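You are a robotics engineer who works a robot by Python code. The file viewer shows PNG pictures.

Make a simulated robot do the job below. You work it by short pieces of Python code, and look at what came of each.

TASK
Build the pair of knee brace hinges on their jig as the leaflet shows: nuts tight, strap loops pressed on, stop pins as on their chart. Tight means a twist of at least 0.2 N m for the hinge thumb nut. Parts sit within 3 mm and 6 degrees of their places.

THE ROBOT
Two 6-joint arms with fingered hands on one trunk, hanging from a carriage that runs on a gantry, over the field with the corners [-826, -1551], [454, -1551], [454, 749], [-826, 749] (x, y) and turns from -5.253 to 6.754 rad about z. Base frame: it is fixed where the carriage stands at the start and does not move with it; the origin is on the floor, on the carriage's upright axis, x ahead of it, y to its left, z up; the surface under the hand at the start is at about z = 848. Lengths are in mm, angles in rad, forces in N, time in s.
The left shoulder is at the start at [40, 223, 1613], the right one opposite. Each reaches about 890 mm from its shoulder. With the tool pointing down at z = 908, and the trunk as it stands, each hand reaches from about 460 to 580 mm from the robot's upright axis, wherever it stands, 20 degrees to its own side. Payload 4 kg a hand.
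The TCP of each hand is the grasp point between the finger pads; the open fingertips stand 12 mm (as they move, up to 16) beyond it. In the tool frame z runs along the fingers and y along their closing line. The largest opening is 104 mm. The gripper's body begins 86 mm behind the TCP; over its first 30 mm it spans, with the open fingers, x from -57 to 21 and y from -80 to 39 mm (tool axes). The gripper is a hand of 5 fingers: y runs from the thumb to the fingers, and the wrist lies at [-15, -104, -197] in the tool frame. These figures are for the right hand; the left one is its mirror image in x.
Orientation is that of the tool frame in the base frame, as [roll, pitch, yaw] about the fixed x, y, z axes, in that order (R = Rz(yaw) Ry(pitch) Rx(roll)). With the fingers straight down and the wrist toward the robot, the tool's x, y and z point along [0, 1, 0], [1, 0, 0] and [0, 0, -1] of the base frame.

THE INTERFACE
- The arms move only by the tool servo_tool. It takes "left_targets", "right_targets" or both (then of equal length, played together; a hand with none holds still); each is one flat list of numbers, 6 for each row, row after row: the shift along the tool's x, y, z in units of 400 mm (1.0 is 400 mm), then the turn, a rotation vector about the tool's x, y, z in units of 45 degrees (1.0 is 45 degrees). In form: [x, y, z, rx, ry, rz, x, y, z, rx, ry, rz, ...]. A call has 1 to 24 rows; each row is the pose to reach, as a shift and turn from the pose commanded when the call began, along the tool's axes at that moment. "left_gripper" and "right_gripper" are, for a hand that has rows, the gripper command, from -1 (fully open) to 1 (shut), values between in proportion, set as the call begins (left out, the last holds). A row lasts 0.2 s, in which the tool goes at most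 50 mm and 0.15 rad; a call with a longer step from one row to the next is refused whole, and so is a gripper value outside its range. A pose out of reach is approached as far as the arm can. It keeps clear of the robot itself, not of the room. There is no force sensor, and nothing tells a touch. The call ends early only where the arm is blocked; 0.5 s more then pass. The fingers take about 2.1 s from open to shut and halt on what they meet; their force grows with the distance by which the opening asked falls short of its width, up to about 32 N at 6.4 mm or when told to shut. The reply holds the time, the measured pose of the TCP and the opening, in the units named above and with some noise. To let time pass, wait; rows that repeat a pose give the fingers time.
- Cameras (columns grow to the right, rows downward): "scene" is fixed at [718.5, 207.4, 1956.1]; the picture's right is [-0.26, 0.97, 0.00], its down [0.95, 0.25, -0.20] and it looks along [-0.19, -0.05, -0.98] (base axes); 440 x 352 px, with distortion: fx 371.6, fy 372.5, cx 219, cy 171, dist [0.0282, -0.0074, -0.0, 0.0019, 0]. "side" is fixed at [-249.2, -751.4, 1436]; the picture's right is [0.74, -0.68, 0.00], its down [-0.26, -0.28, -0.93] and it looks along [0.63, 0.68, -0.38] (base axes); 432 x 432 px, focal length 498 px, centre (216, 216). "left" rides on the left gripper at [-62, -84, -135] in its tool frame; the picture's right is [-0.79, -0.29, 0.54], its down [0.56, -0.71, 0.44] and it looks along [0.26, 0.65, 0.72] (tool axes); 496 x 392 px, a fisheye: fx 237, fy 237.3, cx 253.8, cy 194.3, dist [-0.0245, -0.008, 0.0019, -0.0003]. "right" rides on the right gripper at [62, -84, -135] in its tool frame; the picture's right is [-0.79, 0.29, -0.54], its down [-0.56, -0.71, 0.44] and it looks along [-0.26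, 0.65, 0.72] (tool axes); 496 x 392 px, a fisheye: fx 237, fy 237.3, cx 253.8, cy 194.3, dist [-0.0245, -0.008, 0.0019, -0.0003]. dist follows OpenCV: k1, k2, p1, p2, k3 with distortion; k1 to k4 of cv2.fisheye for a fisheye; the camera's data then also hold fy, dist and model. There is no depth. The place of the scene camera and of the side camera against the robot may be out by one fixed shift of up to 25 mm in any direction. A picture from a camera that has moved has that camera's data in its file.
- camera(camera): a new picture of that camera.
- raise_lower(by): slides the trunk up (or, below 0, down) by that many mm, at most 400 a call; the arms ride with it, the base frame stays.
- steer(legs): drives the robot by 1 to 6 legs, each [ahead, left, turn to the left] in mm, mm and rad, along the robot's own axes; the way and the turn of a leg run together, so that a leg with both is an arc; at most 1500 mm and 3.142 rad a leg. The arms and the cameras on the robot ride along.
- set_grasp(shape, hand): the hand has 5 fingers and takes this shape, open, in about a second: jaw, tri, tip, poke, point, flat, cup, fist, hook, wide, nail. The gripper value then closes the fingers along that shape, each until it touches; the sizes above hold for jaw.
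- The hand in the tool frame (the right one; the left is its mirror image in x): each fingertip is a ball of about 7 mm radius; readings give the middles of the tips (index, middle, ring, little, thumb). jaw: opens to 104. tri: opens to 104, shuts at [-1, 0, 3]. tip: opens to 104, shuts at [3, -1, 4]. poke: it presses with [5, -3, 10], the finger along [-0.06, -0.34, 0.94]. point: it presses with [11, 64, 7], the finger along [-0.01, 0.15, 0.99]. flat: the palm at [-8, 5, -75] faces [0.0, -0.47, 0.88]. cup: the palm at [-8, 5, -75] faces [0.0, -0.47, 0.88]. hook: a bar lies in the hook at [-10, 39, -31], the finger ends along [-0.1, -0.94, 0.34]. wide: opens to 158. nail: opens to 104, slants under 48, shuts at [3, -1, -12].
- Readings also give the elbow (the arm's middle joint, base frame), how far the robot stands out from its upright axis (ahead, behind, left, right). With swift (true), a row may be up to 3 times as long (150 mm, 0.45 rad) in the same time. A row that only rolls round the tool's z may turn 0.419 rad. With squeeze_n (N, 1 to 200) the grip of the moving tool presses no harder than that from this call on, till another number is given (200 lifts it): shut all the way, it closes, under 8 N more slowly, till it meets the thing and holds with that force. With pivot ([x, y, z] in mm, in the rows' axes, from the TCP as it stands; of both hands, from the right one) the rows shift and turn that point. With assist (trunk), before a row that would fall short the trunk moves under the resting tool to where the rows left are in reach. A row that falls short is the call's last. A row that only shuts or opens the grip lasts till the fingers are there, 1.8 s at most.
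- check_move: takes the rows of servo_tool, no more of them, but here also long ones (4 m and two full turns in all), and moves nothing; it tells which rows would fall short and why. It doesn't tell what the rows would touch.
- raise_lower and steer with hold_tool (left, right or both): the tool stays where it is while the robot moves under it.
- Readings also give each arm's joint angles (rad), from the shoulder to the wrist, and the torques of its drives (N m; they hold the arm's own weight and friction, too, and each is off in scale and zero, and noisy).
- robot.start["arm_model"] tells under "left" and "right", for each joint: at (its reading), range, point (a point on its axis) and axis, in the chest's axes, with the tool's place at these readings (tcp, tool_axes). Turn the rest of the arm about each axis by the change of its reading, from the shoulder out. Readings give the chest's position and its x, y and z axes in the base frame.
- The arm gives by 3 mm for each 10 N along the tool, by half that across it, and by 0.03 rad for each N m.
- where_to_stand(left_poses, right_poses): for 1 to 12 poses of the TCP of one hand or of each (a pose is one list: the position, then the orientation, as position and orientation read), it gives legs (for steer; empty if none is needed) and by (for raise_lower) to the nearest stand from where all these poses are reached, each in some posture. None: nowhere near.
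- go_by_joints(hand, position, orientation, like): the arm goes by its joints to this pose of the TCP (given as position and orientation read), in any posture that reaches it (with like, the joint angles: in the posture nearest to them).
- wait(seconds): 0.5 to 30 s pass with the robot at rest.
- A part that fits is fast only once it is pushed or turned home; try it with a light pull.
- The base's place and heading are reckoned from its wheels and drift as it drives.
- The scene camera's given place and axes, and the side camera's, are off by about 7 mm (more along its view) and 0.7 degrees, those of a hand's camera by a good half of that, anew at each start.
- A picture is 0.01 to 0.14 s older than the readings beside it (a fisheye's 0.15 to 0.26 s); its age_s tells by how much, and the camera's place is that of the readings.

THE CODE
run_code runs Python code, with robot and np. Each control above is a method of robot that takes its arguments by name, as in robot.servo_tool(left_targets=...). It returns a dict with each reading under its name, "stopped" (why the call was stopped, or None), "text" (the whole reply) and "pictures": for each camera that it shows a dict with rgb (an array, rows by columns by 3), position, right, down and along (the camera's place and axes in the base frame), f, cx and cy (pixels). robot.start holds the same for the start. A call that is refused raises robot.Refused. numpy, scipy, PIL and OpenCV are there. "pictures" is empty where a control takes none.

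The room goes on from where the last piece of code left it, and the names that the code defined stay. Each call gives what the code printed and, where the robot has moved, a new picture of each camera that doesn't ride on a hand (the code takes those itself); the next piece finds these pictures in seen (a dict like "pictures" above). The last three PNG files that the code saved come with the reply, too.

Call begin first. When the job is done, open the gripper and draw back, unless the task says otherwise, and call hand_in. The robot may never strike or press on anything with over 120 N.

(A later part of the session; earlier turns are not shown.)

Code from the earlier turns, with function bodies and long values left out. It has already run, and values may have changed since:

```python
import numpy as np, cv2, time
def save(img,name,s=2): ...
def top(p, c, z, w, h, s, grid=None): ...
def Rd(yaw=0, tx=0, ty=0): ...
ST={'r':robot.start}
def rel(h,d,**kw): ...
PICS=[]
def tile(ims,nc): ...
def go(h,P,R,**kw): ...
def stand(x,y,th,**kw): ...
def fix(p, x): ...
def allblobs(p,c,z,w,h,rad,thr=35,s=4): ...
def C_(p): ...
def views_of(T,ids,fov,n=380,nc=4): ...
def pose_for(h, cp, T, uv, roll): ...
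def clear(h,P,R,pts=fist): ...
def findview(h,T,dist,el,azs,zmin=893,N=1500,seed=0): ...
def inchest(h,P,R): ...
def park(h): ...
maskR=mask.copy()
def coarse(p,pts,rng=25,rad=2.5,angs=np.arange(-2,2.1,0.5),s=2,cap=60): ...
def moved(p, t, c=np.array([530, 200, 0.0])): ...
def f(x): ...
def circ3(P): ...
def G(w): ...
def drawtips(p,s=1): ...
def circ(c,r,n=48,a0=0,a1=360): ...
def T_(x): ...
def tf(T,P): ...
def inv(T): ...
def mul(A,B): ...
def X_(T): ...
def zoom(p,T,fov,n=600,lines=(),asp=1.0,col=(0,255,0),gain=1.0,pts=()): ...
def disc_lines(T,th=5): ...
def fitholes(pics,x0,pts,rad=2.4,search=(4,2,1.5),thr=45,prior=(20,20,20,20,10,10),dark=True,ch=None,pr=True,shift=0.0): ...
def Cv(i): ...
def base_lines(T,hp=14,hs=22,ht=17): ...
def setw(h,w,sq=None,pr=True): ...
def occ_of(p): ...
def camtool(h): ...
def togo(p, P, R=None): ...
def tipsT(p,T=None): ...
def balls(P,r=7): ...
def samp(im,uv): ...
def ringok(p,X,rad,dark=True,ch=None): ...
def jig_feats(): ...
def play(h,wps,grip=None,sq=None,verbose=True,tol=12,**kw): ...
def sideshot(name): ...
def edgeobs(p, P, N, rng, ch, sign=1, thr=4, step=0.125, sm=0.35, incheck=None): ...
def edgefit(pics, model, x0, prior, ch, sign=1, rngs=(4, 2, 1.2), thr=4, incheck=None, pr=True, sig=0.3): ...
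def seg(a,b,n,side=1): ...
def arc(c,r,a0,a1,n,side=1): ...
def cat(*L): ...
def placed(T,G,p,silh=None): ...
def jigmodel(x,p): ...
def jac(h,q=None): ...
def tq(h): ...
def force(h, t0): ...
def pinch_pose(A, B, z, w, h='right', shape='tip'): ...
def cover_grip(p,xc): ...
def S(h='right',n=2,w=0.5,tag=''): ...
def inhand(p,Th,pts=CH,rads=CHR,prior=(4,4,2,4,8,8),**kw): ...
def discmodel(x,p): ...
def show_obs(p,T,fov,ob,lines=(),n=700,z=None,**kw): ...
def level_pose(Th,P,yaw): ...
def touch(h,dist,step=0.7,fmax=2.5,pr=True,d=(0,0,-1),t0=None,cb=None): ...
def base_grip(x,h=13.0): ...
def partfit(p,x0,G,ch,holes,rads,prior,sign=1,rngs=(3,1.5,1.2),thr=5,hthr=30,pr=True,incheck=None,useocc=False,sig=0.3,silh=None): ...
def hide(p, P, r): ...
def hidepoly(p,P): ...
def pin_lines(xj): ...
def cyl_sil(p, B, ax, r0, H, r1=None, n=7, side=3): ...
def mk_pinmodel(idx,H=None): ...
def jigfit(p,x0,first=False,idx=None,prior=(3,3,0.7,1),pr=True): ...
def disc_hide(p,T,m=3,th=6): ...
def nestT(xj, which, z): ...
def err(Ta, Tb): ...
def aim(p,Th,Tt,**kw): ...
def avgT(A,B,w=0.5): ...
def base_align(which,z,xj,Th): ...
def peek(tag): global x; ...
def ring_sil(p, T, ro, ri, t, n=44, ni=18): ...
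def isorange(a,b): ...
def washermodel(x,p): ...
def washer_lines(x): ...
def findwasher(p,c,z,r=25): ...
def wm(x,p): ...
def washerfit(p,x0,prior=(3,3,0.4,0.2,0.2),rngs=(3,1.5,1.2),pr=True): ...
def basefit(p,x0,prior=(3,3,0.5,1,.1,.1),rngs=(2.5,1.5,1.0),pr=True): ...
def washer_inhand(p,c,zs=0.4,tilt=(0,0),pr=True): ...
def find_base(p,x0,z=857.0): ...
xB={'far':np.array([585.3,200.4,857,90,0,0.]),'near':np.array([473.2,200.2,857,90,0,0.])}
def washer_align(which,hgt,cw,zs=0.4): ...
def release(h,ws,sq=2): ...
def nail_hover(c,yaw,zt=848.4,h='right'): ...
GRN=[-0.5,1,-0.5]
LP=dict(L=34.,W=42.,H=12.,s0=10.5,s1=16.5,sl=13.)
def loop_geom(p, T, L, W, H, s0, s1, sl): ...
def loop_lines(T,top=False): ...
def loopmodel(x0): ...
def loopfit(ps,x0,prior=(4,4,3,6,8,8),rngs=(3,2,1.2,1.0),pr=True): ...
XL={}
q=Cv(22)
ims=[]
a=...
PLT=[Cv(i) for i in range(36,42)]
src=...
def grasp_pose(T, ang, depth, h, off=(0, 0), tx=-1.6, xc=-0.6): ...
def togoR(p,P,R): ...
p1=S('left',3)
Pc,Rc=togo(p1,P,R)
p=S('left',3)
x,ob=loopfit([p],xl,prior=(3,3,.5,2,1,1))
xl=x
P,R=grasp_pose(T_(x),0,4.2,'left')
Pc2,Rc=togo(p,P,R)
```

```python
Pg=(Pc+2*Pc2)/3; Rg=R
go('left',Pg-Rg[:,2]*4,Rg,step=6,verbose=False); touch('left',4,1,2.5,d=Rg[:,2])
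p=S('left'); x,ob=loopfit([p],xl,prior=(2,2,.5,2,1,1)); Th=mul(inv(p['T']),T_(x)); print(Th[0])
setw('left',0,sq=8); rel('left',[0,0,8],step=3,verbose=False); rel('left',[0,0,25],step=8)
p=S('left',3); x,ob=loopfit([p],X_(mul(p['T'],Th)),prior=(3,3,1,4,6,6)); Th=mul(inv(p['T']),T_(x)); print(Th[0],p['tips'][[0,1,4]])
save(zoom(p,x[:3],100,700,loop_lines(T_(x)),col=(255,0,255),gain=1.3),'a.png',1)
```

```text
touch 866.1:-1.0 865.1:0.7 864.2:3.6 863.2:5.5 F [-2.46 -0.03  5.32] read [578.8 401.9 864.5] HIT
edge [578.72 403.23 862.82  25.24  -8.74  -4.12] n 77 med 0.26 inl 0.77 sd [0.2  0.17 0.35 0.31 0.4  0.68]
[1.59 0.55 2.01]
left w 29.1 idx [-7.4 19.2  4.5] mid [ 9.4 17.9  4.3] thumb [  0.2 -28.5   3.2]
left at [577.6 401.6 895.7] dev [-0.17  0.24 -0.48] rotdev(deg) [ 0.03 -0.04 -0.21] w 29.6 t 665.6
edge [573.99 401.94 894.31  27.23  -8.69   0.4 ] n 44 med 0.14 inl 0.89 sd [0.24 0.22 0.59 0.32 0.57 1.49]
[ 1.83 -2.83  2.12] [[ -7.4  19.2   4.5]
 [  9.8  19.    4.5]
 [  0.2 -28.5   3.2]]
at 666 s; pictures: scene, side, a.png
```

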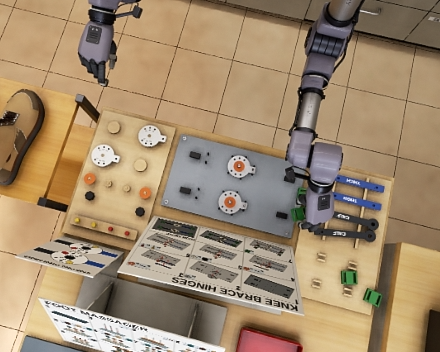

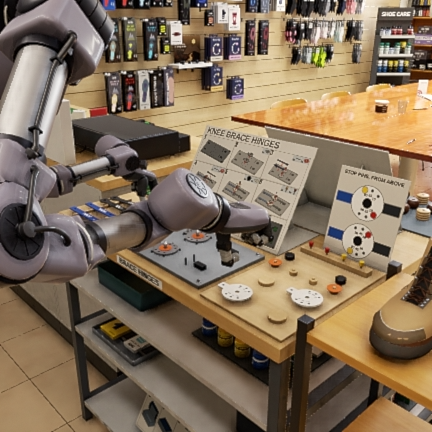

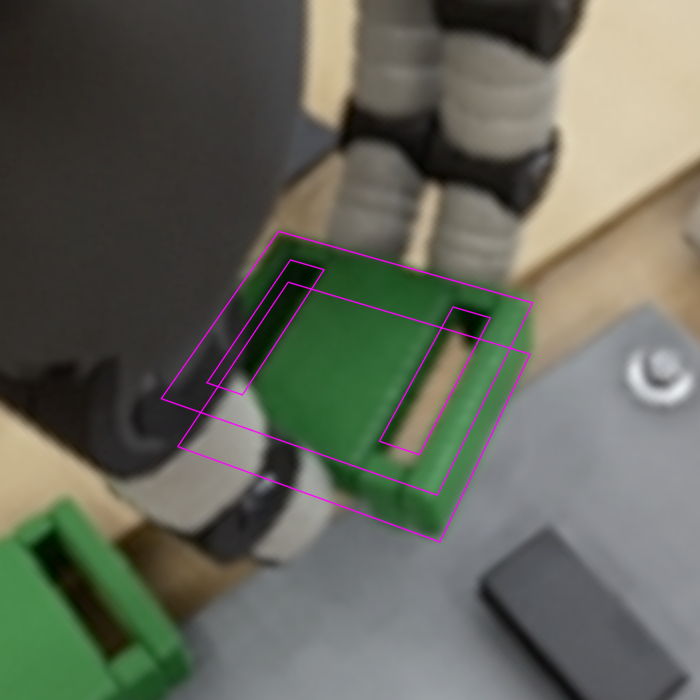

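```python
rel('left',[0,0,25],step=10,verbose=False); go('left',[540,430,925],Rd(-30),step=20,verbose=False)
stand(110,290,0)
P,R=level_pose(Th,[649,540,895],-90); print(P); go('left',P,R,step=20)
p=S('left',3); x,ob=loopfit([p],X_(mul(p['T'],Th)),prior=(2,2,.7,3,4,4)); Th=avgT(Th,mul(inv(p['T']),T_(x)))
T=T_([649,540,861.7,-90,0,0])
save(zoom(p,[650,540,860],200,900,loop_lines(T_(x))+loop_lines(T),col=(255,0,255),gain=1.2),'a.png',1)
```

```text
drive None [111.0, 293.4, 0.01] [108.9, 291.3, 1422.8]
[647.14 537.48 897.46]
left at [646.3 537.  898.4] dev [-0.84 -0.48  0.94] rotdev(deg) [ 0.01  0.02 -0.07] w 29.1 t 673.6
edge [648.89 540.93 895.46 -88.31   1.18  -0.31] n 45 med 0.20 inl 0.89 sd [0.18 0.31 0.52 0.38 1.53 0.67]
at 674 s; pictures: scene, side, a.png
```

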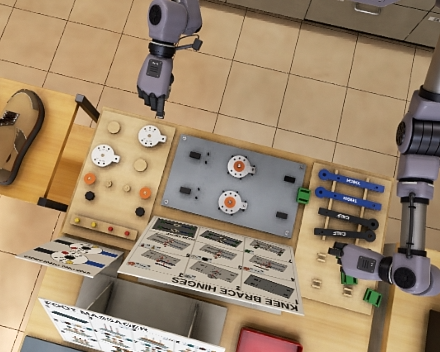

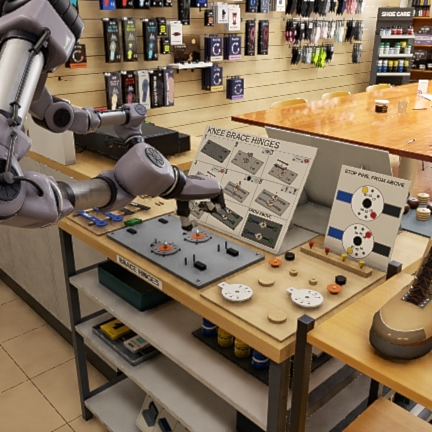

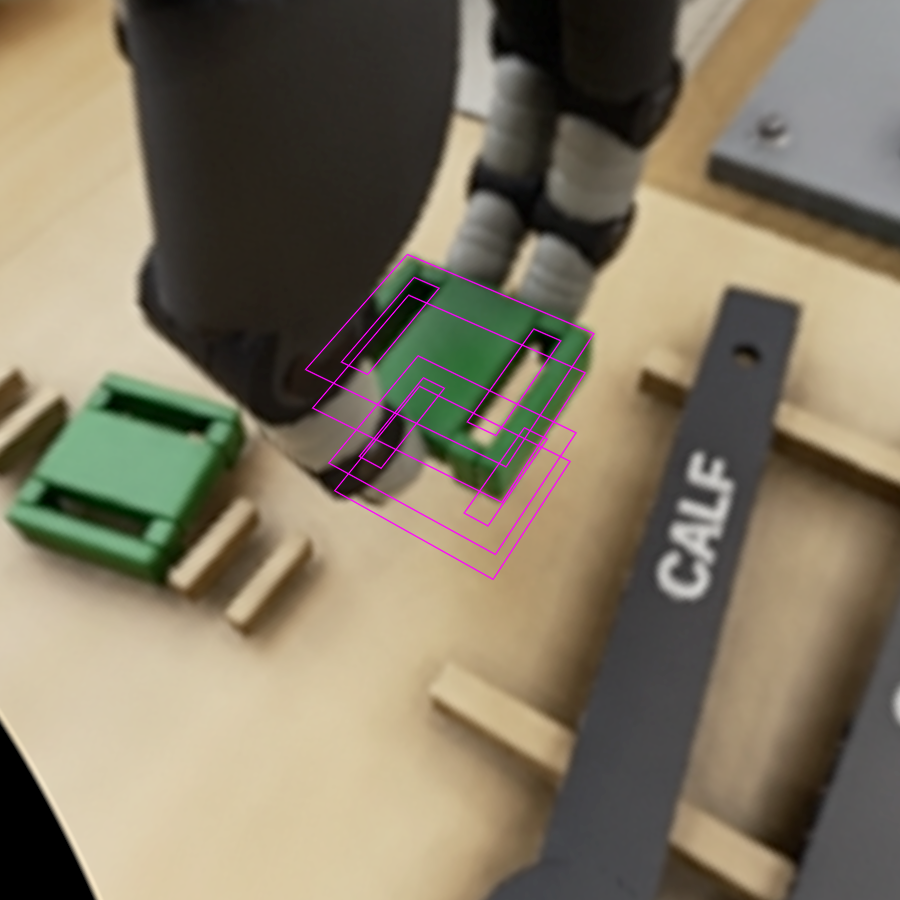

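```python
Pc,Rc=aim(p,Th,T_([654,540,867,-90,0,0])); go('left',Pc,Rc,step=8); touch('left',6.3,0.9,2.5)
p=S('left'); x,ob=loopfit([p],X_(mul(p['T'],Th)),prior=(2,2,1,3,4,4))
release('left',[36,42]); rel('left',[0,0,40],step=8,verbose=False)
p=S('left',3); x,ob=loopfit([p],[x[0],x[1],861.7,x[3],0,0],prior=(3,3,2,4,6,6)); XL['B']=x; a=zoom(p,x[:3],120,600,loop_lines(T_(x)),col=(255,0,255),gain=1.2)
go('left',[560,540,930],Rd(-20),verbose=False); stand(20,230,0); PB=[]
for P,R in [([480,560,925],Rd(0)),([520,600,915],Rd(0,10,0)),([440,540,905],Rd(-20,0,0))]:
    go('left',P,R,verbose=False); PB.append(S('left',3))
save(a,'a.png',1); save(top(PB[0],[490,540],860,240,170,5,10),'b.png',1)
```

```text
path left err 2.0 margin 0.00 jump 0.43 [ 0.83  0.15  0.    0.42  0.83 -1.52 -1.91]
Traceback (most recent call last):
  File "code96", line 2, in <module>
    Pc,Rc=aim(p,Th,T_([654,540,867,-90,0,0])); go('left',Pc,Rc,step=8); touch('left',6.3,0.9,2.5)
                                               ~~^^^^^^^^^^^^^^^^^^^^^
RuntimeError: path not ok
at 674 s; pictures: none, as the robot has not moved
```

```python
rel('left',[-50,0,0],verbose=False); stand(160,290,0)
P,R=level_pose(Th,[654,540,885],-90); go('left',P,R,step=20); p=S('left',3)
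xC,ob=loopfit([p],XL['C'],prior=(5,5,.5,2,.5,.5),rngs=(5,3,2,1.2)); d=xC[:2]-XL['C'][:2]; print('shift',d)
Pc,Rc=aim(p,Th,T_([654+d[0],540+d[1],867,-90,0,0])); go('left',Pc,Rc,step=8); touch('left',6.3,0.9,2.5)
p=S('left'); x,ob=loopfit([p],X_(mul(p['T'],Th)),prior=(2,2,1,3,4,4))
release('left',[36,42]); rel('left',[0,0,40],step=8,verbose=False)
p=S('left',3); x,ob=loopfit([p],[x[0],x[1],861.7,x[3],0,0],prior=(3,3,2,4,6,6)); XL['B']=x; a=zoom(p,x[:3],120,600,loop_lines(T_(x)),col=(255,0,255),gain=1.2)
go('left',[600,560,930],Rd(-20),verbose=False); stand(20,230,0); PB=[]
for P,R in [([480,560,925],Rd(0)),([520,600,915],Rd(0,10,0)),([440,540,905],Rd(-20,0,0))]:
    go('left',P,R,verbose=False); PB.append(S('left',3))
save(a,'a.png',1); save(top(PB[0],[490,540],860,240,170,5,10),'b.png',1)
```

```text
drive None [156.6, 289.7, 0.003] [159.6, 288.7, 1422.8]
left at [652.1 536.4 888.5] dev [-0.03 -0.99  1.2 ] rotdev(deg) [ 0.18 -0.11  0.06] w 29.0 t 677.4
edge [708.43 579.81 860.47  12.66  -0.11   1.51] n 92 med 0.34 inl 0.73 sd [0.31 0.15 0.39 0.4  0.35 0.41]
shift [ 0.54 -0.69]
left at [653.3 538.8 868.6] dev [1.2  2.29 0.02] rotdev(deg) [-0.06 -0.11  0.2 ] w 29.0 t 678.9
touch 867.7:0.7 866.8:0.0 865.9:-0.4 865.0:-0.5 864.1:-0.2 863.2:-0.2 862.3:0.8 F [ 0.77 -0.02  0.77] read [652.2 536.8 863.2] 
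edge [655.13 540.89 860.91 -91.76  -5.71   0.13] n 42 med 0.23 inl 0.83 sd [0.21 0.49 0.65 0.38 1.18 0.7 ]
edge [655.37 538.41 858.53 -88.17   4.94  -5.22] n 64 med 0.19 inl 0.77 sd [0.37 0.62 1.51 0.46 2.05 0.63]
drive None [18.7, 225.3, 0.011] [18.3, 229.7, 1423.0]
at 698 s; pictures: scene, side, a.png, b.png
```

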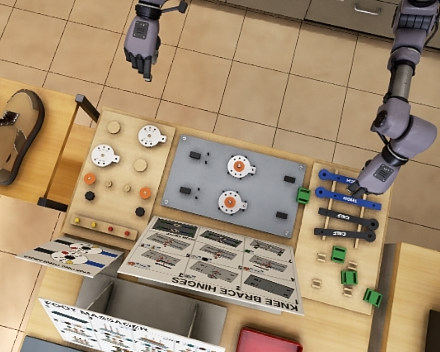

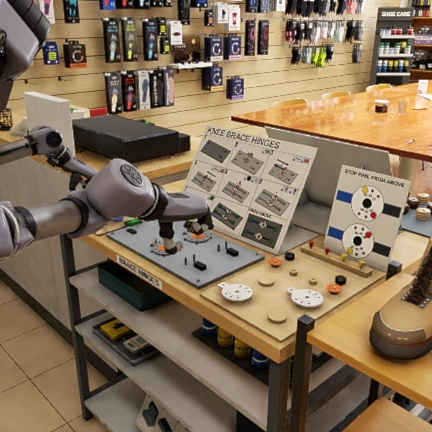

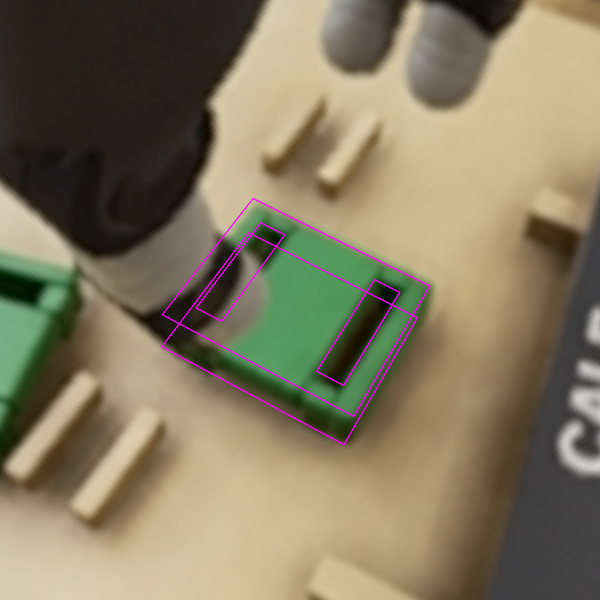

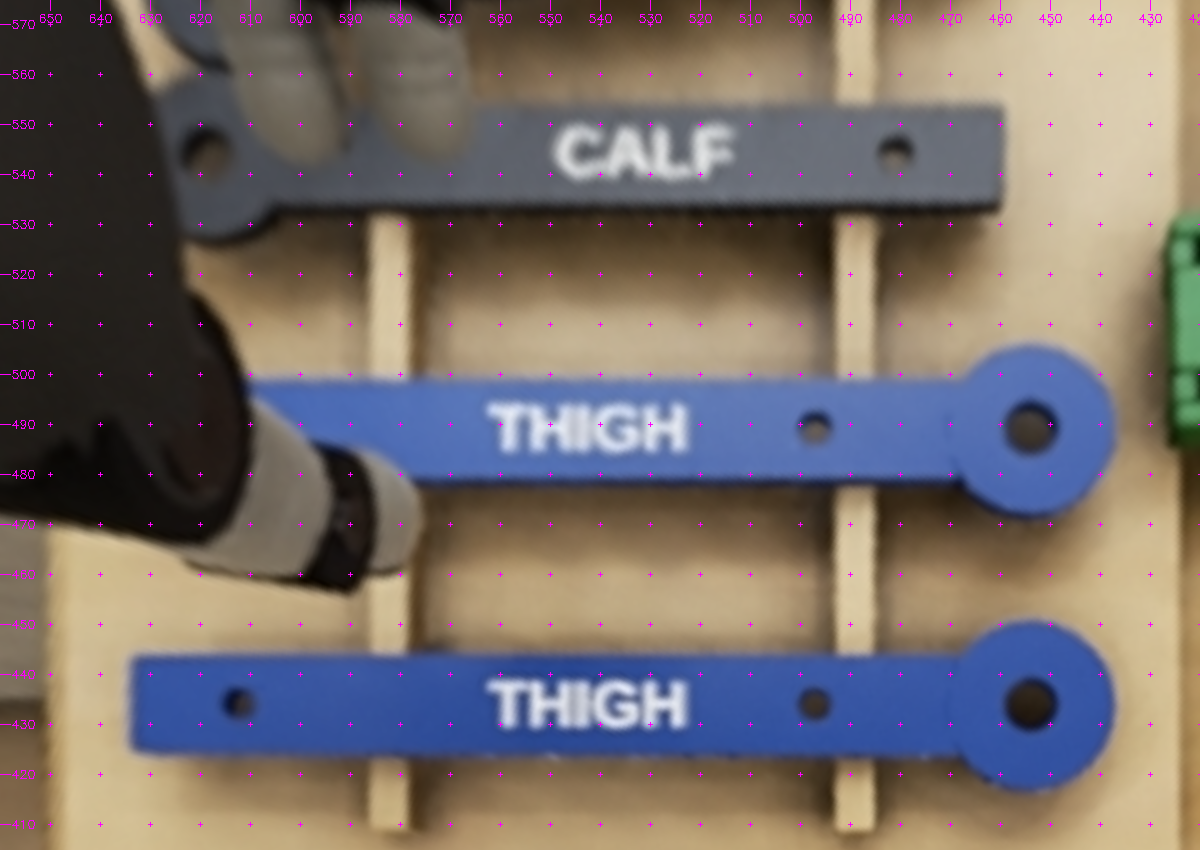

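```python
src=r'''
BLU=[-0.65,0,1]
def bar_geom(L,holes,w=10.,re=17.,rh=5.4,rs=3.0):
    G=[arc([0,0,0],re,45,315,26),seg([17,w,0],[L-2,w,0],40,-1),seg([17,-w,0],[L-2,-w,0],40),seg([L,-w+2,0],[L,w-2,0],6),arc([0,0,0],rh,0,340,18,-1)]
    G+=[arc([h,0,0],rs,0,324,10,-1) for h in holes]
    return cat(*G)
def bar_lines(T,L,holes):
    return [tf(T,l) for l in [np.r_[circ([0,0,0],17,40,36,324),[[L,-10,0],[L,10,0],[13.75,10,0]]],circ([0,0,0],5.4,24)]+[circ([h,0,0],3,16) for h in holes]]
'''
open('/workdir/lib29.py','w').write(src); exec(src)
def bm(kind):
    def m(x,p): return placed(T_(x[:6]),bar_geom(x[6],[43,x[7]] if kind=='T' else [x[7]],x[8],x[9],x[10],x[11]),p)
    return m
XBAR={}
for k,x0 in [('T1',[433.8,454,860,90,0,0,180,158]),('T2',[489,454,860,90,0,0,180,158]),('C1',[544,619,860,-90,0,0,160,138])]:
    x,ob=edgefit(PB,bm(k[0]),[*x0,10,17,5.4,3],[3,3,3,2,.3,.3,3,3,.5,.5,.5,.5],BLU,1,rngs=(3,2,1.2),thr=4,sig=0.5); XBAR[k]=x
x,ob=edgefit(PLT,bm('C'),[544,619,860,-90,0,0,160,138,10,17,5.4,3],[3,3,3,2,.3,.3,3,3,.5,.5,.5,.5],BLU,1,rngs=(3,2,1.2),thr=4,sig=0.5)
x,ob=edgefit(PLT,bm('C'),[579,618,860,-80,0,0,160,138,10,17,5.4,3],[3,3,3,2,.3,.3,3,3,.5,.5,.5,.5],BLU,1,rngs=(4,3,2,1.2),thr=4,sig=0.5); XBAR['C2']=x
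q=Cv(22); x=XBAR['C1']; T=T_([x[0],x[1]+1.3,x[2],x[3],0,0])
save(zoom(q,tf(T,[150,0,-2]),60,900,[tf(T,np.array([[160,-10,-z],[160,10,-z]],float)) for z in (0,4,8)],gain=2,asp=0.6),'a.png',1)
```

```text
edge [433.84 454.13 862.12  89.93  -0.14   0.25 178.76 157.03  10.16  16.82   4.97   2.9 ] n 433 med 0.25 inl 0.79 sd [0.06 0.08 0.17 0.04 0.1  0.27 0.23 0.19 0.04 0.07 0.07 0.07]
edge [488.86 453.94 861.41  90.    -0.23   0.01 180.   157.68  10.19  16.9    4.98   2.9 ] n 344 med 0.24 inl 0.82 sd [0.09 0.09 0.19 0.06 0.15 0.28 0.42 0.3  0.05 0.08 0.08 0.09]
edge [544.52 618.62 859.37 -90.25  -0.19  -0.05 158.2  137.72   9.55  16.32   5.19   3.6 ] n 279 med 0.32 inl 0.70 sd [0.23 0.25 0.41 0.13 0.2  0.29 0.32 0.31 0.07 0.15 0.12 0.14]
edge [544.5  619.44 859.69 -90.29   0.52  -0.03 158.35 138.     9.53  16.02   4.99   3.17] n 589 med 0.38 inl 0.61 sd [0.06 0.11 0.19 0.04 0.13 0.28 0.19 0.21 0.04 0.08 0.08 0.12]
edge [580.04 616.04 860.69 -80.41   0.01   0.03 157.77 137.3    9.05  16.07   4.83   3.04] n 436 med 0.39 inl 0.61 sd [0.08 0.11 0.23 0.05 0.15 0.29 0.21 0.23 0.05 0.08 0.1  0.12]
at 698 s; pictures: a.png
```

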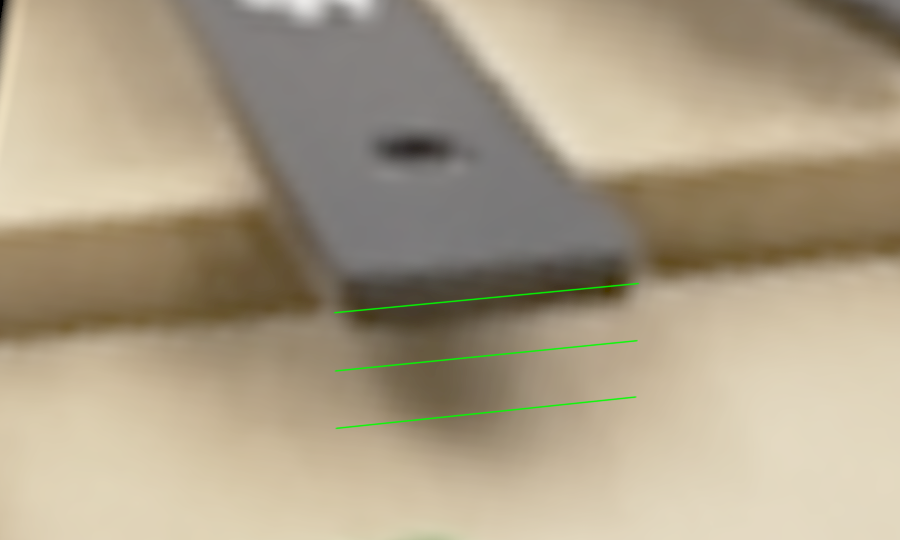

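```python
src=r'''
GT=bar_geom(179.5,[43,157.6],10.15,16.9,5.05,2.9); GC=bar_geom(158.8,[137.8],9.7,16.4,5.2,3.2)
def barfit(p,x0,kind='T',prior=(3,3,0.4,2,.2,.2),ch=BLU,sign=1,rngs=(3,1.5,1.0),thr=4,pr=True):
    return partfit(p,x0,GT if kind=='T' else GC,ch,[],2.4,prior,sign=sign,rngs=rngs,thr=thr,pr=pr)
def blines(T,kind='T'): return bar_lines(T,180,[43,158]) if kind=='T' else bar_lines(T,160,[138])
def bar_hover(h,x0,kind,s,ang,depth=1.8,**kw):
    P,R=grasp_pose(T_(x0),ang,depth,h,off=(s,0)); go(h,P+[0,0,40],R,verbose=False); p=S(h,3)
    x,ob=barfit(p,x0,kind,prior=(5,5,.4,2,.2,.2),rngs=(6,3,1.5,1),**kw)
    P,R=grasp_pose(T_(x),ang,depth,h,off=(s,0)); Pc,Rc=togo(p,P,R); go(h,Pc+[0,0,16],R,step=10,verbose=False); p=S(h,3)
    x,ob=barfit(p,[*x[:2],x0[2],x[3],0,0],kind,**kw); P,R=grasp_pose(T_(x),ang,depth,h,off=(s,0)); Pc2,Rc=togo(p,P,R); print(Pc,Pc2)
    return p,x,ob,(Pc+2*Pc2)/3,R
'''
open('/workdir/lib30.py','w').write(src); exec(src)
setw('left',31,sq=200)
p,xt,ob,Pg,Rg=bar_hover('left',[488.9,454,861.2,90,0,0],'T',78,-90)
save(show_obs(p,tf(T_(xt),[70,0,0]),200,ob,blines(T_(xt))+balls(tipsT(p)[[0,1,4]]-[0,0,16]),1000),'a.png',1)
```

```text
left w 30.0 idx [-8.1 22.6  3.7] mid [10.8 23.   4.5] thumb [  0.3 -22.8   3.2]
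part [488.96 454.2  861.12  89.95  -0.12  -0.05] edges 96 inl 0.92 holes [] hres 0.00 sd [0.14 0.07 0.28 0.1  0.13 0.19]
part [489.35 454.79 861.06  89.98  -0.02   0.06] edges 89 inl 0.89 holes [] hres 0.00 sd [0.15 0.06 0.25 0.13 0.19 0.18]
[488.79 533.33 861.86] [489.39 533.04 863.18]
at 702 s; pictures: scene, side, a.png
```

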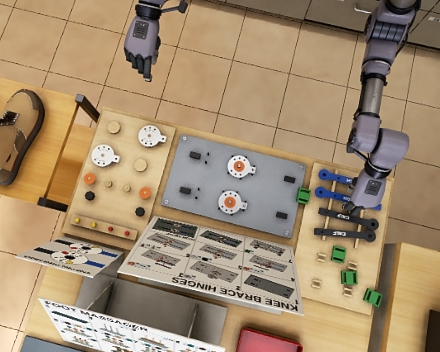

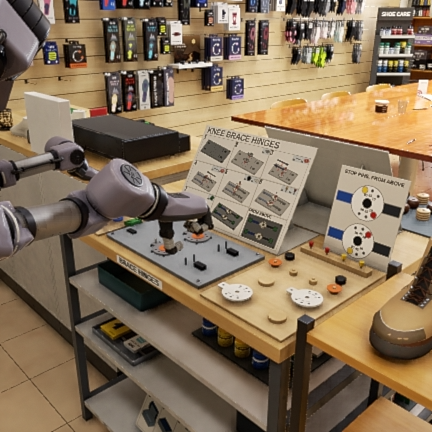

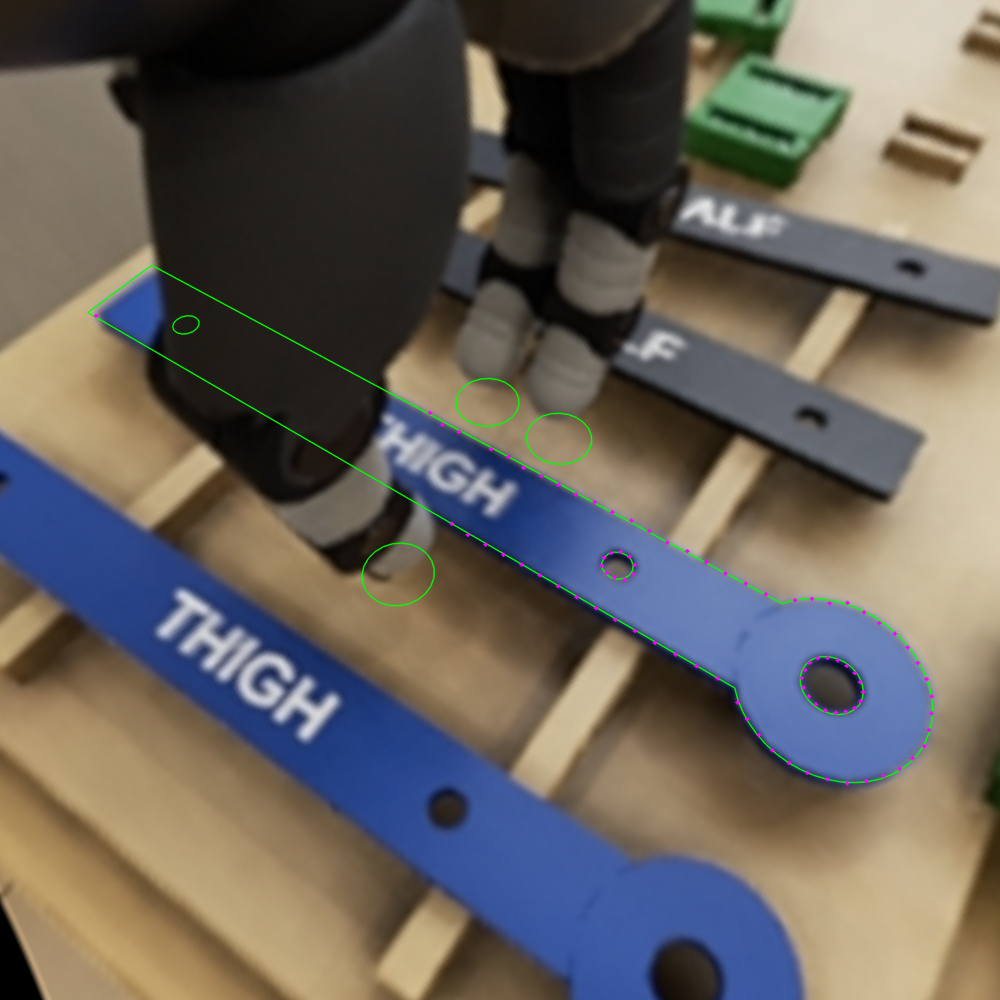

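```python
go('left',[Pg[0],Pg[1],865],Rg,step=6); tl=[]
touch('left',7.7,0.7,3,cb=lambda: tl.append(np.array(ST['r']['left_fingertips'])[[0,1,4]].ravel())); print(np.array(tl))
```

```text
left at [489.  533.1 866.4] dev [-0.19 -0.03  1.4 ] rotdev(deg) [-0.03 -0.09  0.2 ] w 30.1 t 703.0
touch 864.3:0.0 863.6:0.4 862.9:-1.2 862.2:0.1 861.5:-0.7 860.8:0.5 860.1:4.0 859.4:5.5 F [-2.88 -1.34  5.48] read [489.1 533.2 860.6] HIT
[[ -8.1  22.6   3.7  10.8  23.    4.5   0.3 -22.8   3.2]
 [ -8.1  22.6   3.7  10.8  23.    4.5   0.3 -22.8   3.2]
 [ -8.1  22.6   3.7  10.8  23.    4.5   0.3 -22.8   3.2]
 [ -8.1  22.6   3.7  10.8  23.    4.5   0.3 -22.8   3.2]
 [ -8.1  22.6   3.7  10.8  23.    4.5   0.3 -22.8   3.2]
 [ -8.1  22.6   3.7  10.8  23.    4.5   0.3 -22.8   3.2]
 [ -8.1  22.6   3.7  10.8  23.    4.5   0.4 -24.5   2.8]
 [ -8.1  22.6   3.7  10.8  23.    4.5   0.  -23.9   2.1]]
at 707 s; pictures: scene, side
```

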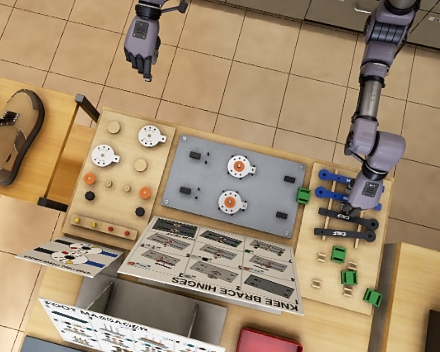

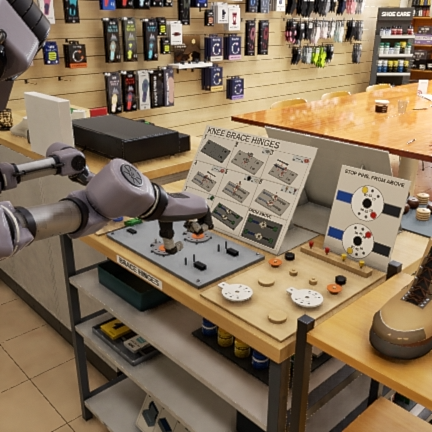

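```python
go('left',[Pg[0],Pg[1],862.8],Rg,verbose=False); p=S('left'); xt,ob=barfit(p,[*xt[:2],861.2,xt[3],0,0]); Th=mul(inv(p['T']),T_(xt)); print(Th[0])
setw('left',0,sq=10); rel('left',[0,0,6],step=2,verbose=False)
p=S('left',3); x,ob=barfit(p,X_(mul(p['T'],Th)),prior=(4,2,1.5,4,5,8),rngs=(5,3,1.5,1)); Th=mul(inv(p['T']),T_(x)); print(Th[0],p['tips'][[0,1,4]])
save(show_obs(p,tf(T_(x),[60,0,0]),190,ob,blines(T_(x)),1000),'a.png',1)
```

```text
part [489.55 454.87 861.3   90.08   0.03  -0.04] edges 89 inl 0.96 holes [] hres 0.00 sd [0.14 0.06 0.22 0.14 0.18 0.17]
[-77.61  -0.76   1.47]
left w 15.2 idx [-7.4 13.2  3.8] mid [ 9.8 13.3  4. ] thumb [  0.5 -17.3   2.9]
part [490.18 454.93 866.55  91.64  -0.65   0.7 ] edges 83 inl 0.93 holes [] hres 0.00 sd [0.23 0.07 0.36 0.3  0.5  0.42]
[-77.27   0.85   1.46] [[ -7.4  13.2   3.8]
 [  9.8  13.3   4. ]
 [  0.5 -17.3   2.9]]
at 711 s; pictures: scene, side, a.png
```

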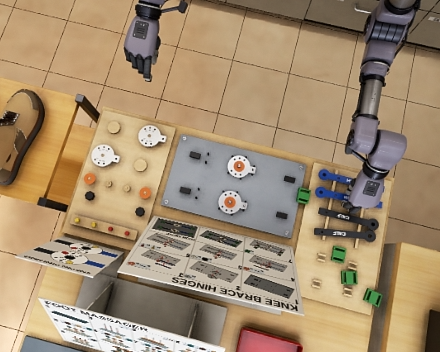

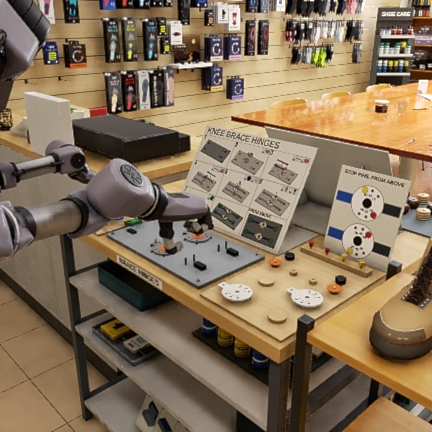

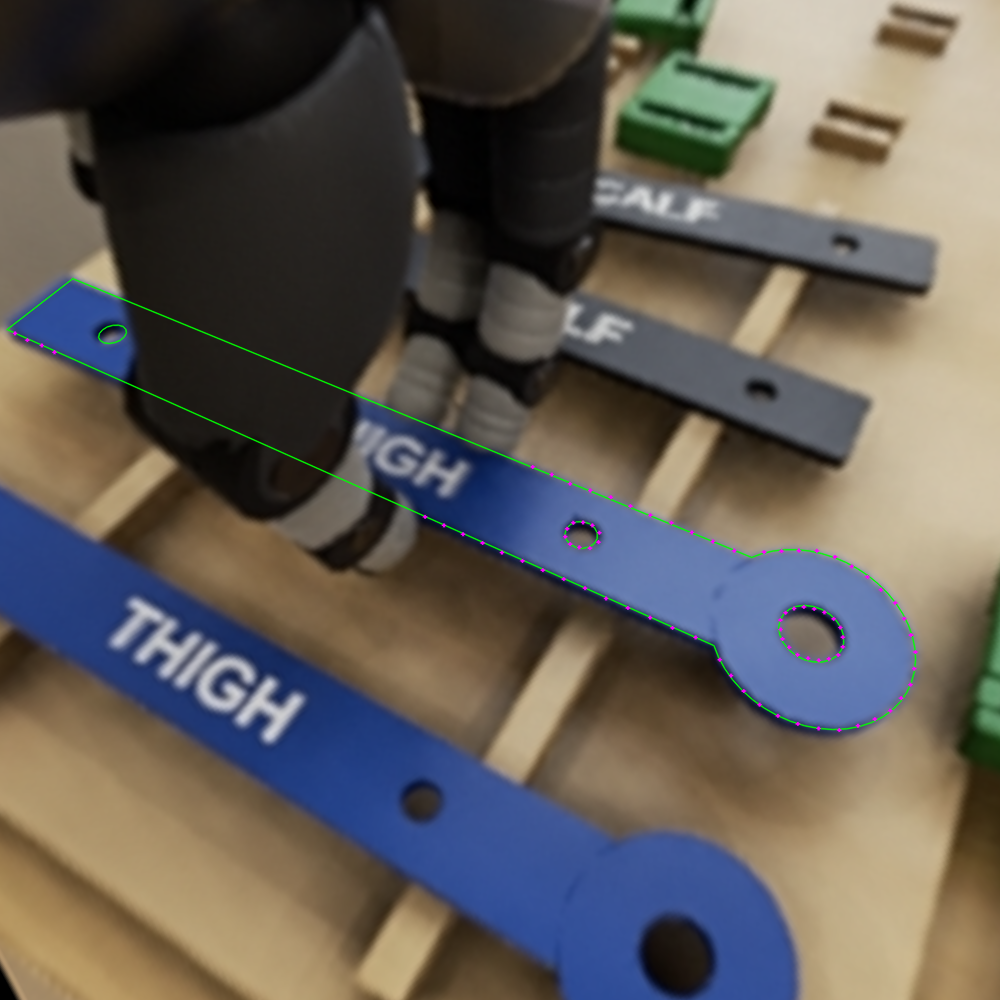

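```python
src=r'''
def bar_hide(p,T,L=180,m=2,th=4):
    for dz in (0,-th): hidepoly(p,tf(T,np.r_[circ([0,0,dz],17+m,30,40,320),[[L+m,-10-m,dz],[L+m,10+m,dz]]]))
def occ_finger(p):
    return occ_of(p)
def thigh_align(which,Th,w=0.6,h='left',n=3):
    p=S(h,n); x,obb=barfit(p,X_(mul(p['T'],Th)),prior=(2,2,0.7,2,2,2),ch=[-1,0,1],rngs=(2,1.2,1)); Th=avgT(Th,mul(inv(p['T']),T_(x)),w); Tb=mul(p['T'],Th)
    bar_hide(p,Tb); x0=xB[which].copy(); x0[2]=857; x0[4:]=0; hidepoly(p,circ(x0[:3]+[0,0,1.5],18.5)); xb,ob=basefit(p,x0,prior=(3,3,0.6,1,.1,.1)); xB[which]=xb
    T=T_([*xb[:4],0,0]); e=err(Tb,T); print('bar vs base',e,'tab hole',tf(Tb,[43,0,0])-tf(T,[43,0,0]))
    return p,Th,e,ob,T
'''
open('/workdir/lib31.py','w').write(src); exec(src)
rel('left',[0,0,40],step=10,verbose=False); stand(20,20,0)
P,R=level_pose(Th,[560,230,900],90); go('left',P,R,step=20)
p=S('left'); bar_hide(p,mul(p['T'],Th)); xB['far'],ob=find_base(p,xB['far'])
Pc,Rc=aim(p,Th,T_([*xB['far'][:2],857+31,xB['far'][3],0,0])); go('left',Pc+[0,0,10],Rc,step=15,verbose=False); go('left',Pc,Rc,step=6)
p,Th,e,ob,T=thigh_align('far',Th)
save(show_obs(p,tf(T,[20,0,12]),130,ob,blines(mul(p['T'],Th))+base_lines(T,12,21,16),1000),'a.png',1)
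```

```text
drive None [22.1, 22.2, 0.013] [19.7, 20.4, 1423.1]
left at [561.8 306.8 902.3] dev [ 0.77 -0.45 -0.05] rotdev(deg) [-0.22  0.2  -0.03] w 15.3 t 715.9
part [585.59 199.26 857.79  90.05   0.02  -0.22] edges 115 inl 0.95 holes [] hres 0.00 sd [0.14 0.1  0.23 0.19 0.09 0.09]
left at [586.6 276.8 891.2] dev [ 0.5  -0.6   1.04] rotdev(deg) [ 0.14 -0.01 -0.25] w 15.3 t 718.2
part [585.01 199.59 887.19  90.26   0.97  -3.34] edges 82 inl 0.74 holes [] hres 0.00 sd [0.24 0.07 0.36 0.12 0.19 0.53]
part [585.85 199.19 857.98  89.94  -0.04  -0.01] edges 93 inl 0.97 holes [] hres 0.00 sd [0.08 0.05 0.2  0.12 0.09 0.1 ]
bar vs base [-0.86  0.42 29.47  0.74 -2.07  0.2 ] tab hole [-1.02  0.41 30.03]
at 719 s; pictures: scene, side, a.png
```

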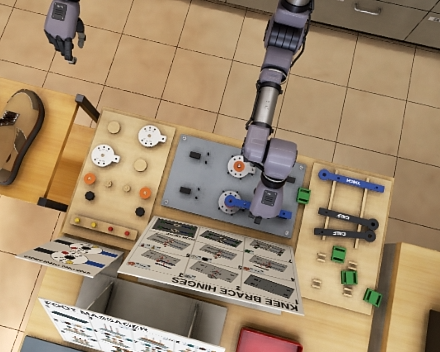

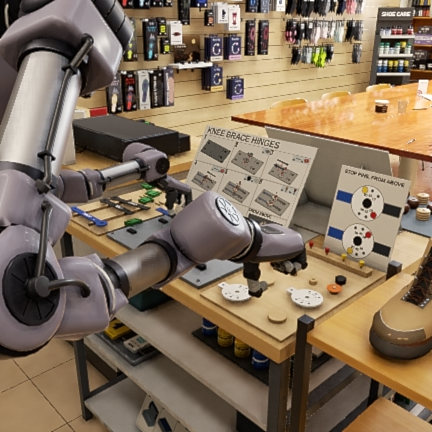

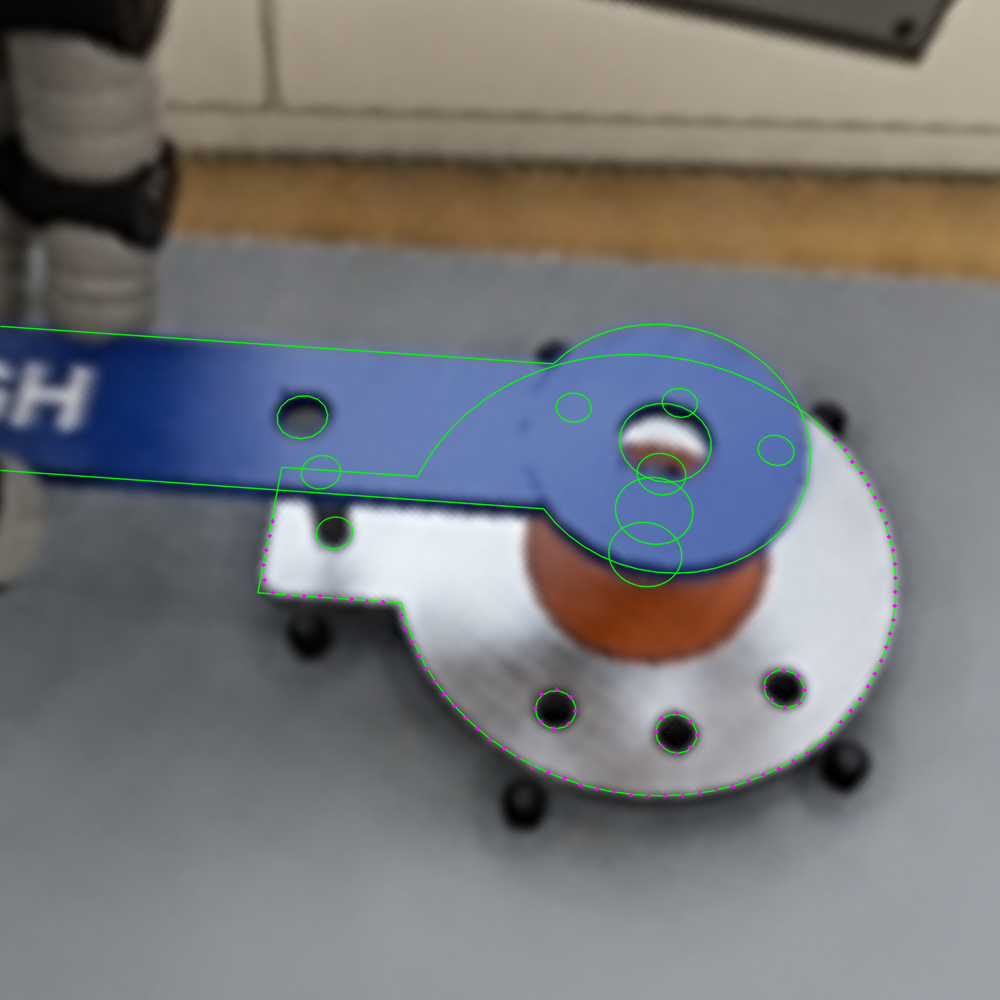

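```python
src=r'''
def sil_geom(G,outer,T,p,t):
    # outer edges whose wall faces the camera are taken at the bottom
    c=tf(inv(T),p['position']); f=((c-G[0])*G[1]).sum(1)>0; P=G[0].copy(); P[f&outer,2]-=t; return [P,G[1],G[2]]
NOUT=26+40+40+6
'''
open('/workdir/lib32.py','w').write(src); exec(src)
def bm2(kind,x0):
    def m(x,p):
        G=bar_geom(x[6],[43,x[7]] if kind=='T' else [x[7]],x[8],x[9],x[10],x[11]); o=np.arange(len(G[0]))<NOUT
        return placed(T_(x[:6]),sil_geom(G,o,T_(x0),p,x[12]),p)
    return m
for k,x0 in [('T1',[433.8,454,861,90,0,0]),('T2',[489,454,861,90,0,0])]:
    x,ob=edgefit(PB+PLT,bm2('T',x0),[*x0,180,158,10,17,5.4,3,4],[3,3,3,2,.1,.1,3,3,.5,.5,.5,.5,2],[-1,0,1],1,rngs=(3,2,1.2),thr=4,sig=0.6)
for k,x0 in [('C1',[544.5,619,861,-90.3,0,0]),('C2',[580,616,861,-80.4,0,0])]:
    x,ob=edgefit(PB+PLT,bm2('C',x0),[*x0,160,138,10,17,5.4,3,4],[3,3,3,2,.1,.1,3,3,.5,.5,.5,.5,2],[-1,0,0],1,rngs=(3,2,1.2),thr=4,sig=0.6)
p=C_(PICS[-1]); p=S('left',3); x0=X_(mul(p['T'],Th))
x,ob=edgefit([p],bm2('T',x0),[*x0,180,158,10,17,5.3,3,4],[3,3,2,2,3,5,.1,.1,.2,.2,.2,.2,.3],[-1,0,1],1,rngs=(2,1.5,1.2),thr=4)
save(show_obs(p,tf(T_(x[:6]),[25,0,-2]),110,ob[0],blines(T_(x[:6])),1000,asp=0.6),'a.png',1)
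```

```text
edge [433.88 454.37 861.92  90.    -0.1    0.03 178.85 156.84  10.06  16.76   4.72   2.53   1.93] n 873 med 0.34 inl 0.66 sd [0.05 0.06 0.16 0.03 0.07 0.1  0.22 0.2  0.05 0.07 0.07 0.07 0.32]
edge [488.97 454.22 860.54  89.95  -0.3    0.02 180.95 158.41  10.21  16.95   4.61   2.51   1.06] n 882 med 0.33 inl 0.68 sd [0.05 0.07 0.15 0.03 0.07 0.1  0.24 0.25 0.05 0.07 0.07 0.08 0.27]
edge [544.17 619.28 859.93 -90.    -0.11   0.01 160.02 138.29  10.13  16.86   3.02   1.89   3.45] n 734 med 0.31 inl 0.68 sd [0.07 0.13 0.18 0.04 0.07 0.1  0.2  0.23 0.05 0.1  0.16 0.13 0.25]
edge [580.32 616.52 859.54 -80.39  -0.12  -0.02 160.08 138.52  10.07  16.76   5.21   1.89   3.44] n 616 med 0.33 inl 0.69 sd [0.09 0.16 0.19 0.05 0.08 0.1  0.23 0.3  0.05 0.1  0.3  0.17 0.22]
edge [585.55 199.43 886.97  90.18   1.08  -1.09 180.   158.     9.74  16.83   5.1    2.89   3.46] n 83 med 0.18 inl 0.84 sd [0.29 0.07 0.43 0.42 0.69 0.79 0.1  0.1  0.1  0.11 0.06 0.08 0.21]
at 719 s; pictures: scene, side, a.png
```

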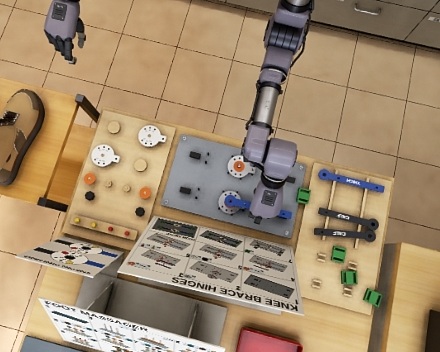

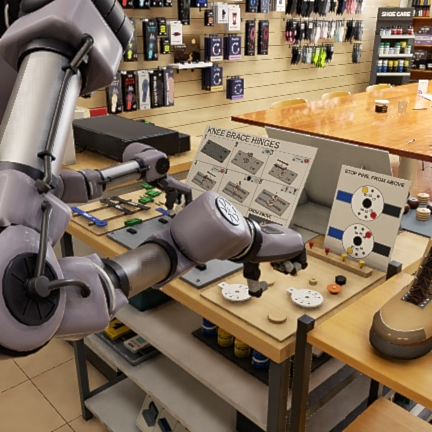

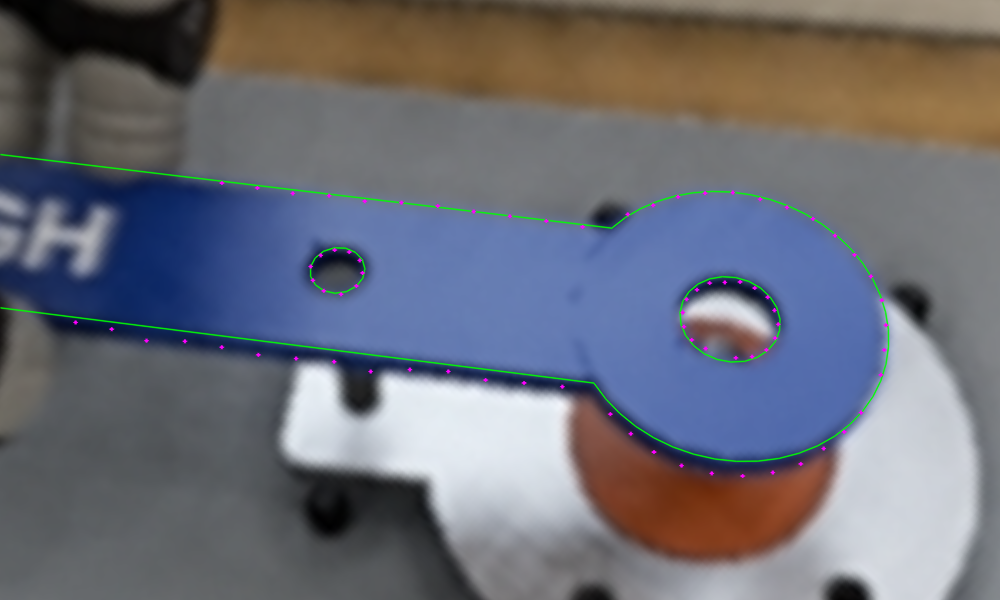

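```python
src=r'''
GT2=bar_geom(180,[43,158],9.9,16.85,5.05,2.85); GC2=bar_geom(160,[138],10.05,16.85,5.1,2.9)
def barfit2(p,x0,kind='T',prior=(2,2,0.4,2,.6,1.0),rngs=(2,1.5,1.0),thr=3,pr=True,ch=None,sign=1):
    G=GT2 if kind=='T' else GC2; G=sil_geom(G,np.arange(len(G[0]))<NOUT,T_(x0),p,3.4)
    return partfit(p,x0,G,ch or ([-1,0,1] if kind=='T' else [-1,0,0]),[],2.4,prior,sign=sign,rngs=rngs,thr=thr,pr=pr)
def thigh_align(which,Th,w=0.5,h='left',n=3,prior=(2,2,0.4,2,.6,1.0)):
    p=S(h,n); x,obb=barfit2(p,X_(mul(p['T'],Th)),prior=prior); Th=avgT(Th,mul(inv(p['T']),T_(x)),w); Tb=mul(p['T'],Th)
    bar_hide(p,Tb); x0=xB[which].copy(); x0[2]=857; x0[4:]=0; hidepoly(p,circ(x0[:3]+[0,0,1.5],18.5)); xb,ob=basefit(p,x0,prior=(3,3,0.6,1,.1,.1)); xB[which]=xb
    T=T_([*xb[:4],0,0]); e=err(Tb,T); print('bar vs base',e,'tab hole',tf(Tb,[43,0,0])-tf(T,[43,0,0]),'Th',Th[0])
    return p,Th,e,ob,T
'''
open('/workdir/lib31b.py','w').write(src); exec(src)
Th=mul(inv(p['T']),T_(x[:6])); print(Th[0])
p,Th,e,ob,T=thigh_align('far',Th)
Pc,Rc=aim(p,Th,(T[0]+[0,0,26.5],T[1])); go('left',Pc,Rc,step=3)
p,Th,e,ob,T=thigh_align('far',Th)
Pc,Rc=aim(p,Th,(T[0]+[0,0,21.3],T[1])); go('left',Pc,Rc,step=2)
p,Th,e,ob,T=thigh_align('far',Th)
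save(tile([zoom(p,tf(T,[22,0,18]),90,1000,asp=0.5,gain=1.3),zoom(p,tf(T,[22,0,18]),90,1000,blines(mul(p['T'],Th))+[tf(T,circ([0,0,21],3)),tf(T,circ([43,0,16],2.5))],asp=0.5,gain=1.3)],1),'a.png',1)
```

```text
[-77.41   1.49   2.35]
part [585.54 199.44 886.97  90.03   0.95  -1.12] edges 84 inl 0.83 holes [] hres 0.00 sd [0.17 0.06 0.26 0.24 0.41 0.46]
part [585.93 199.25 858.15  90.01  -0.05  -0.01] edges 93 inl 0.97 holes [] hres 0.00 sd [0.08 0.05 0.2  0.12 0.09 0.1 ]
bar vs base [-0.37  0.18 28.83  1.02 -1.11  0.09] tab hole [-0.44  0.18 29.59] Th [-77.41   1.46   2.35]
left at [586.8 276.1 886.3] dev [ 0.15 -1.17 -0.15] rotdev(deg) [ 0.15 -0.06 -0.04] w 15.3 t 720.5
part [585.52 198.82 883.6   90.09  -0.08  -0.08] edges 85 inl 0.84 holes [] hres 0.00 sd [0.16 0.07 0.25 0.23 0.4  0.43]
part [585.73 198.9  857.23  89.88  -0.03   0.  ] edges 93 inl 0.99 holes [] hres 0.00 sd [0.08 0.06 0.21 0.12 0.09 0.1 ]
bar vs base [-0.24 -0.09 26.45 -0.04 -0.05  0.21] tab hole [-0.4  -0.09 26.41] Th [-77.4    1.49   2.43]
left at [586.9 277.  881.7] dev [-0.27 -0.36  0.34] rotdev(deg) [ 0.1  -0.17  0.17] w 15.3 t 721.9
part [586.29 199.54 879.42  90.09   0.07  -0.05] edges 81 inl 0.78 holes [] hres 0.00 sd [0.16 0.07 0.25 0.24 0.42 0.46]
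part [585.75 199.61 858.11  89.91  -0.04  -0.03] edges 98 inl 0.97 holes [] hres 0.00 sd [0.08 0.05 0.19 0.12 0.09 0.09]
bar vs base [ 0.55 -0.09 21.38 -0.01 -0.06  0.17] tab hole [ 0.42 -0.09 21.38] Th [-77.38   1.48   2.49]
at 722 s; pictures: scene, side, a.png
```

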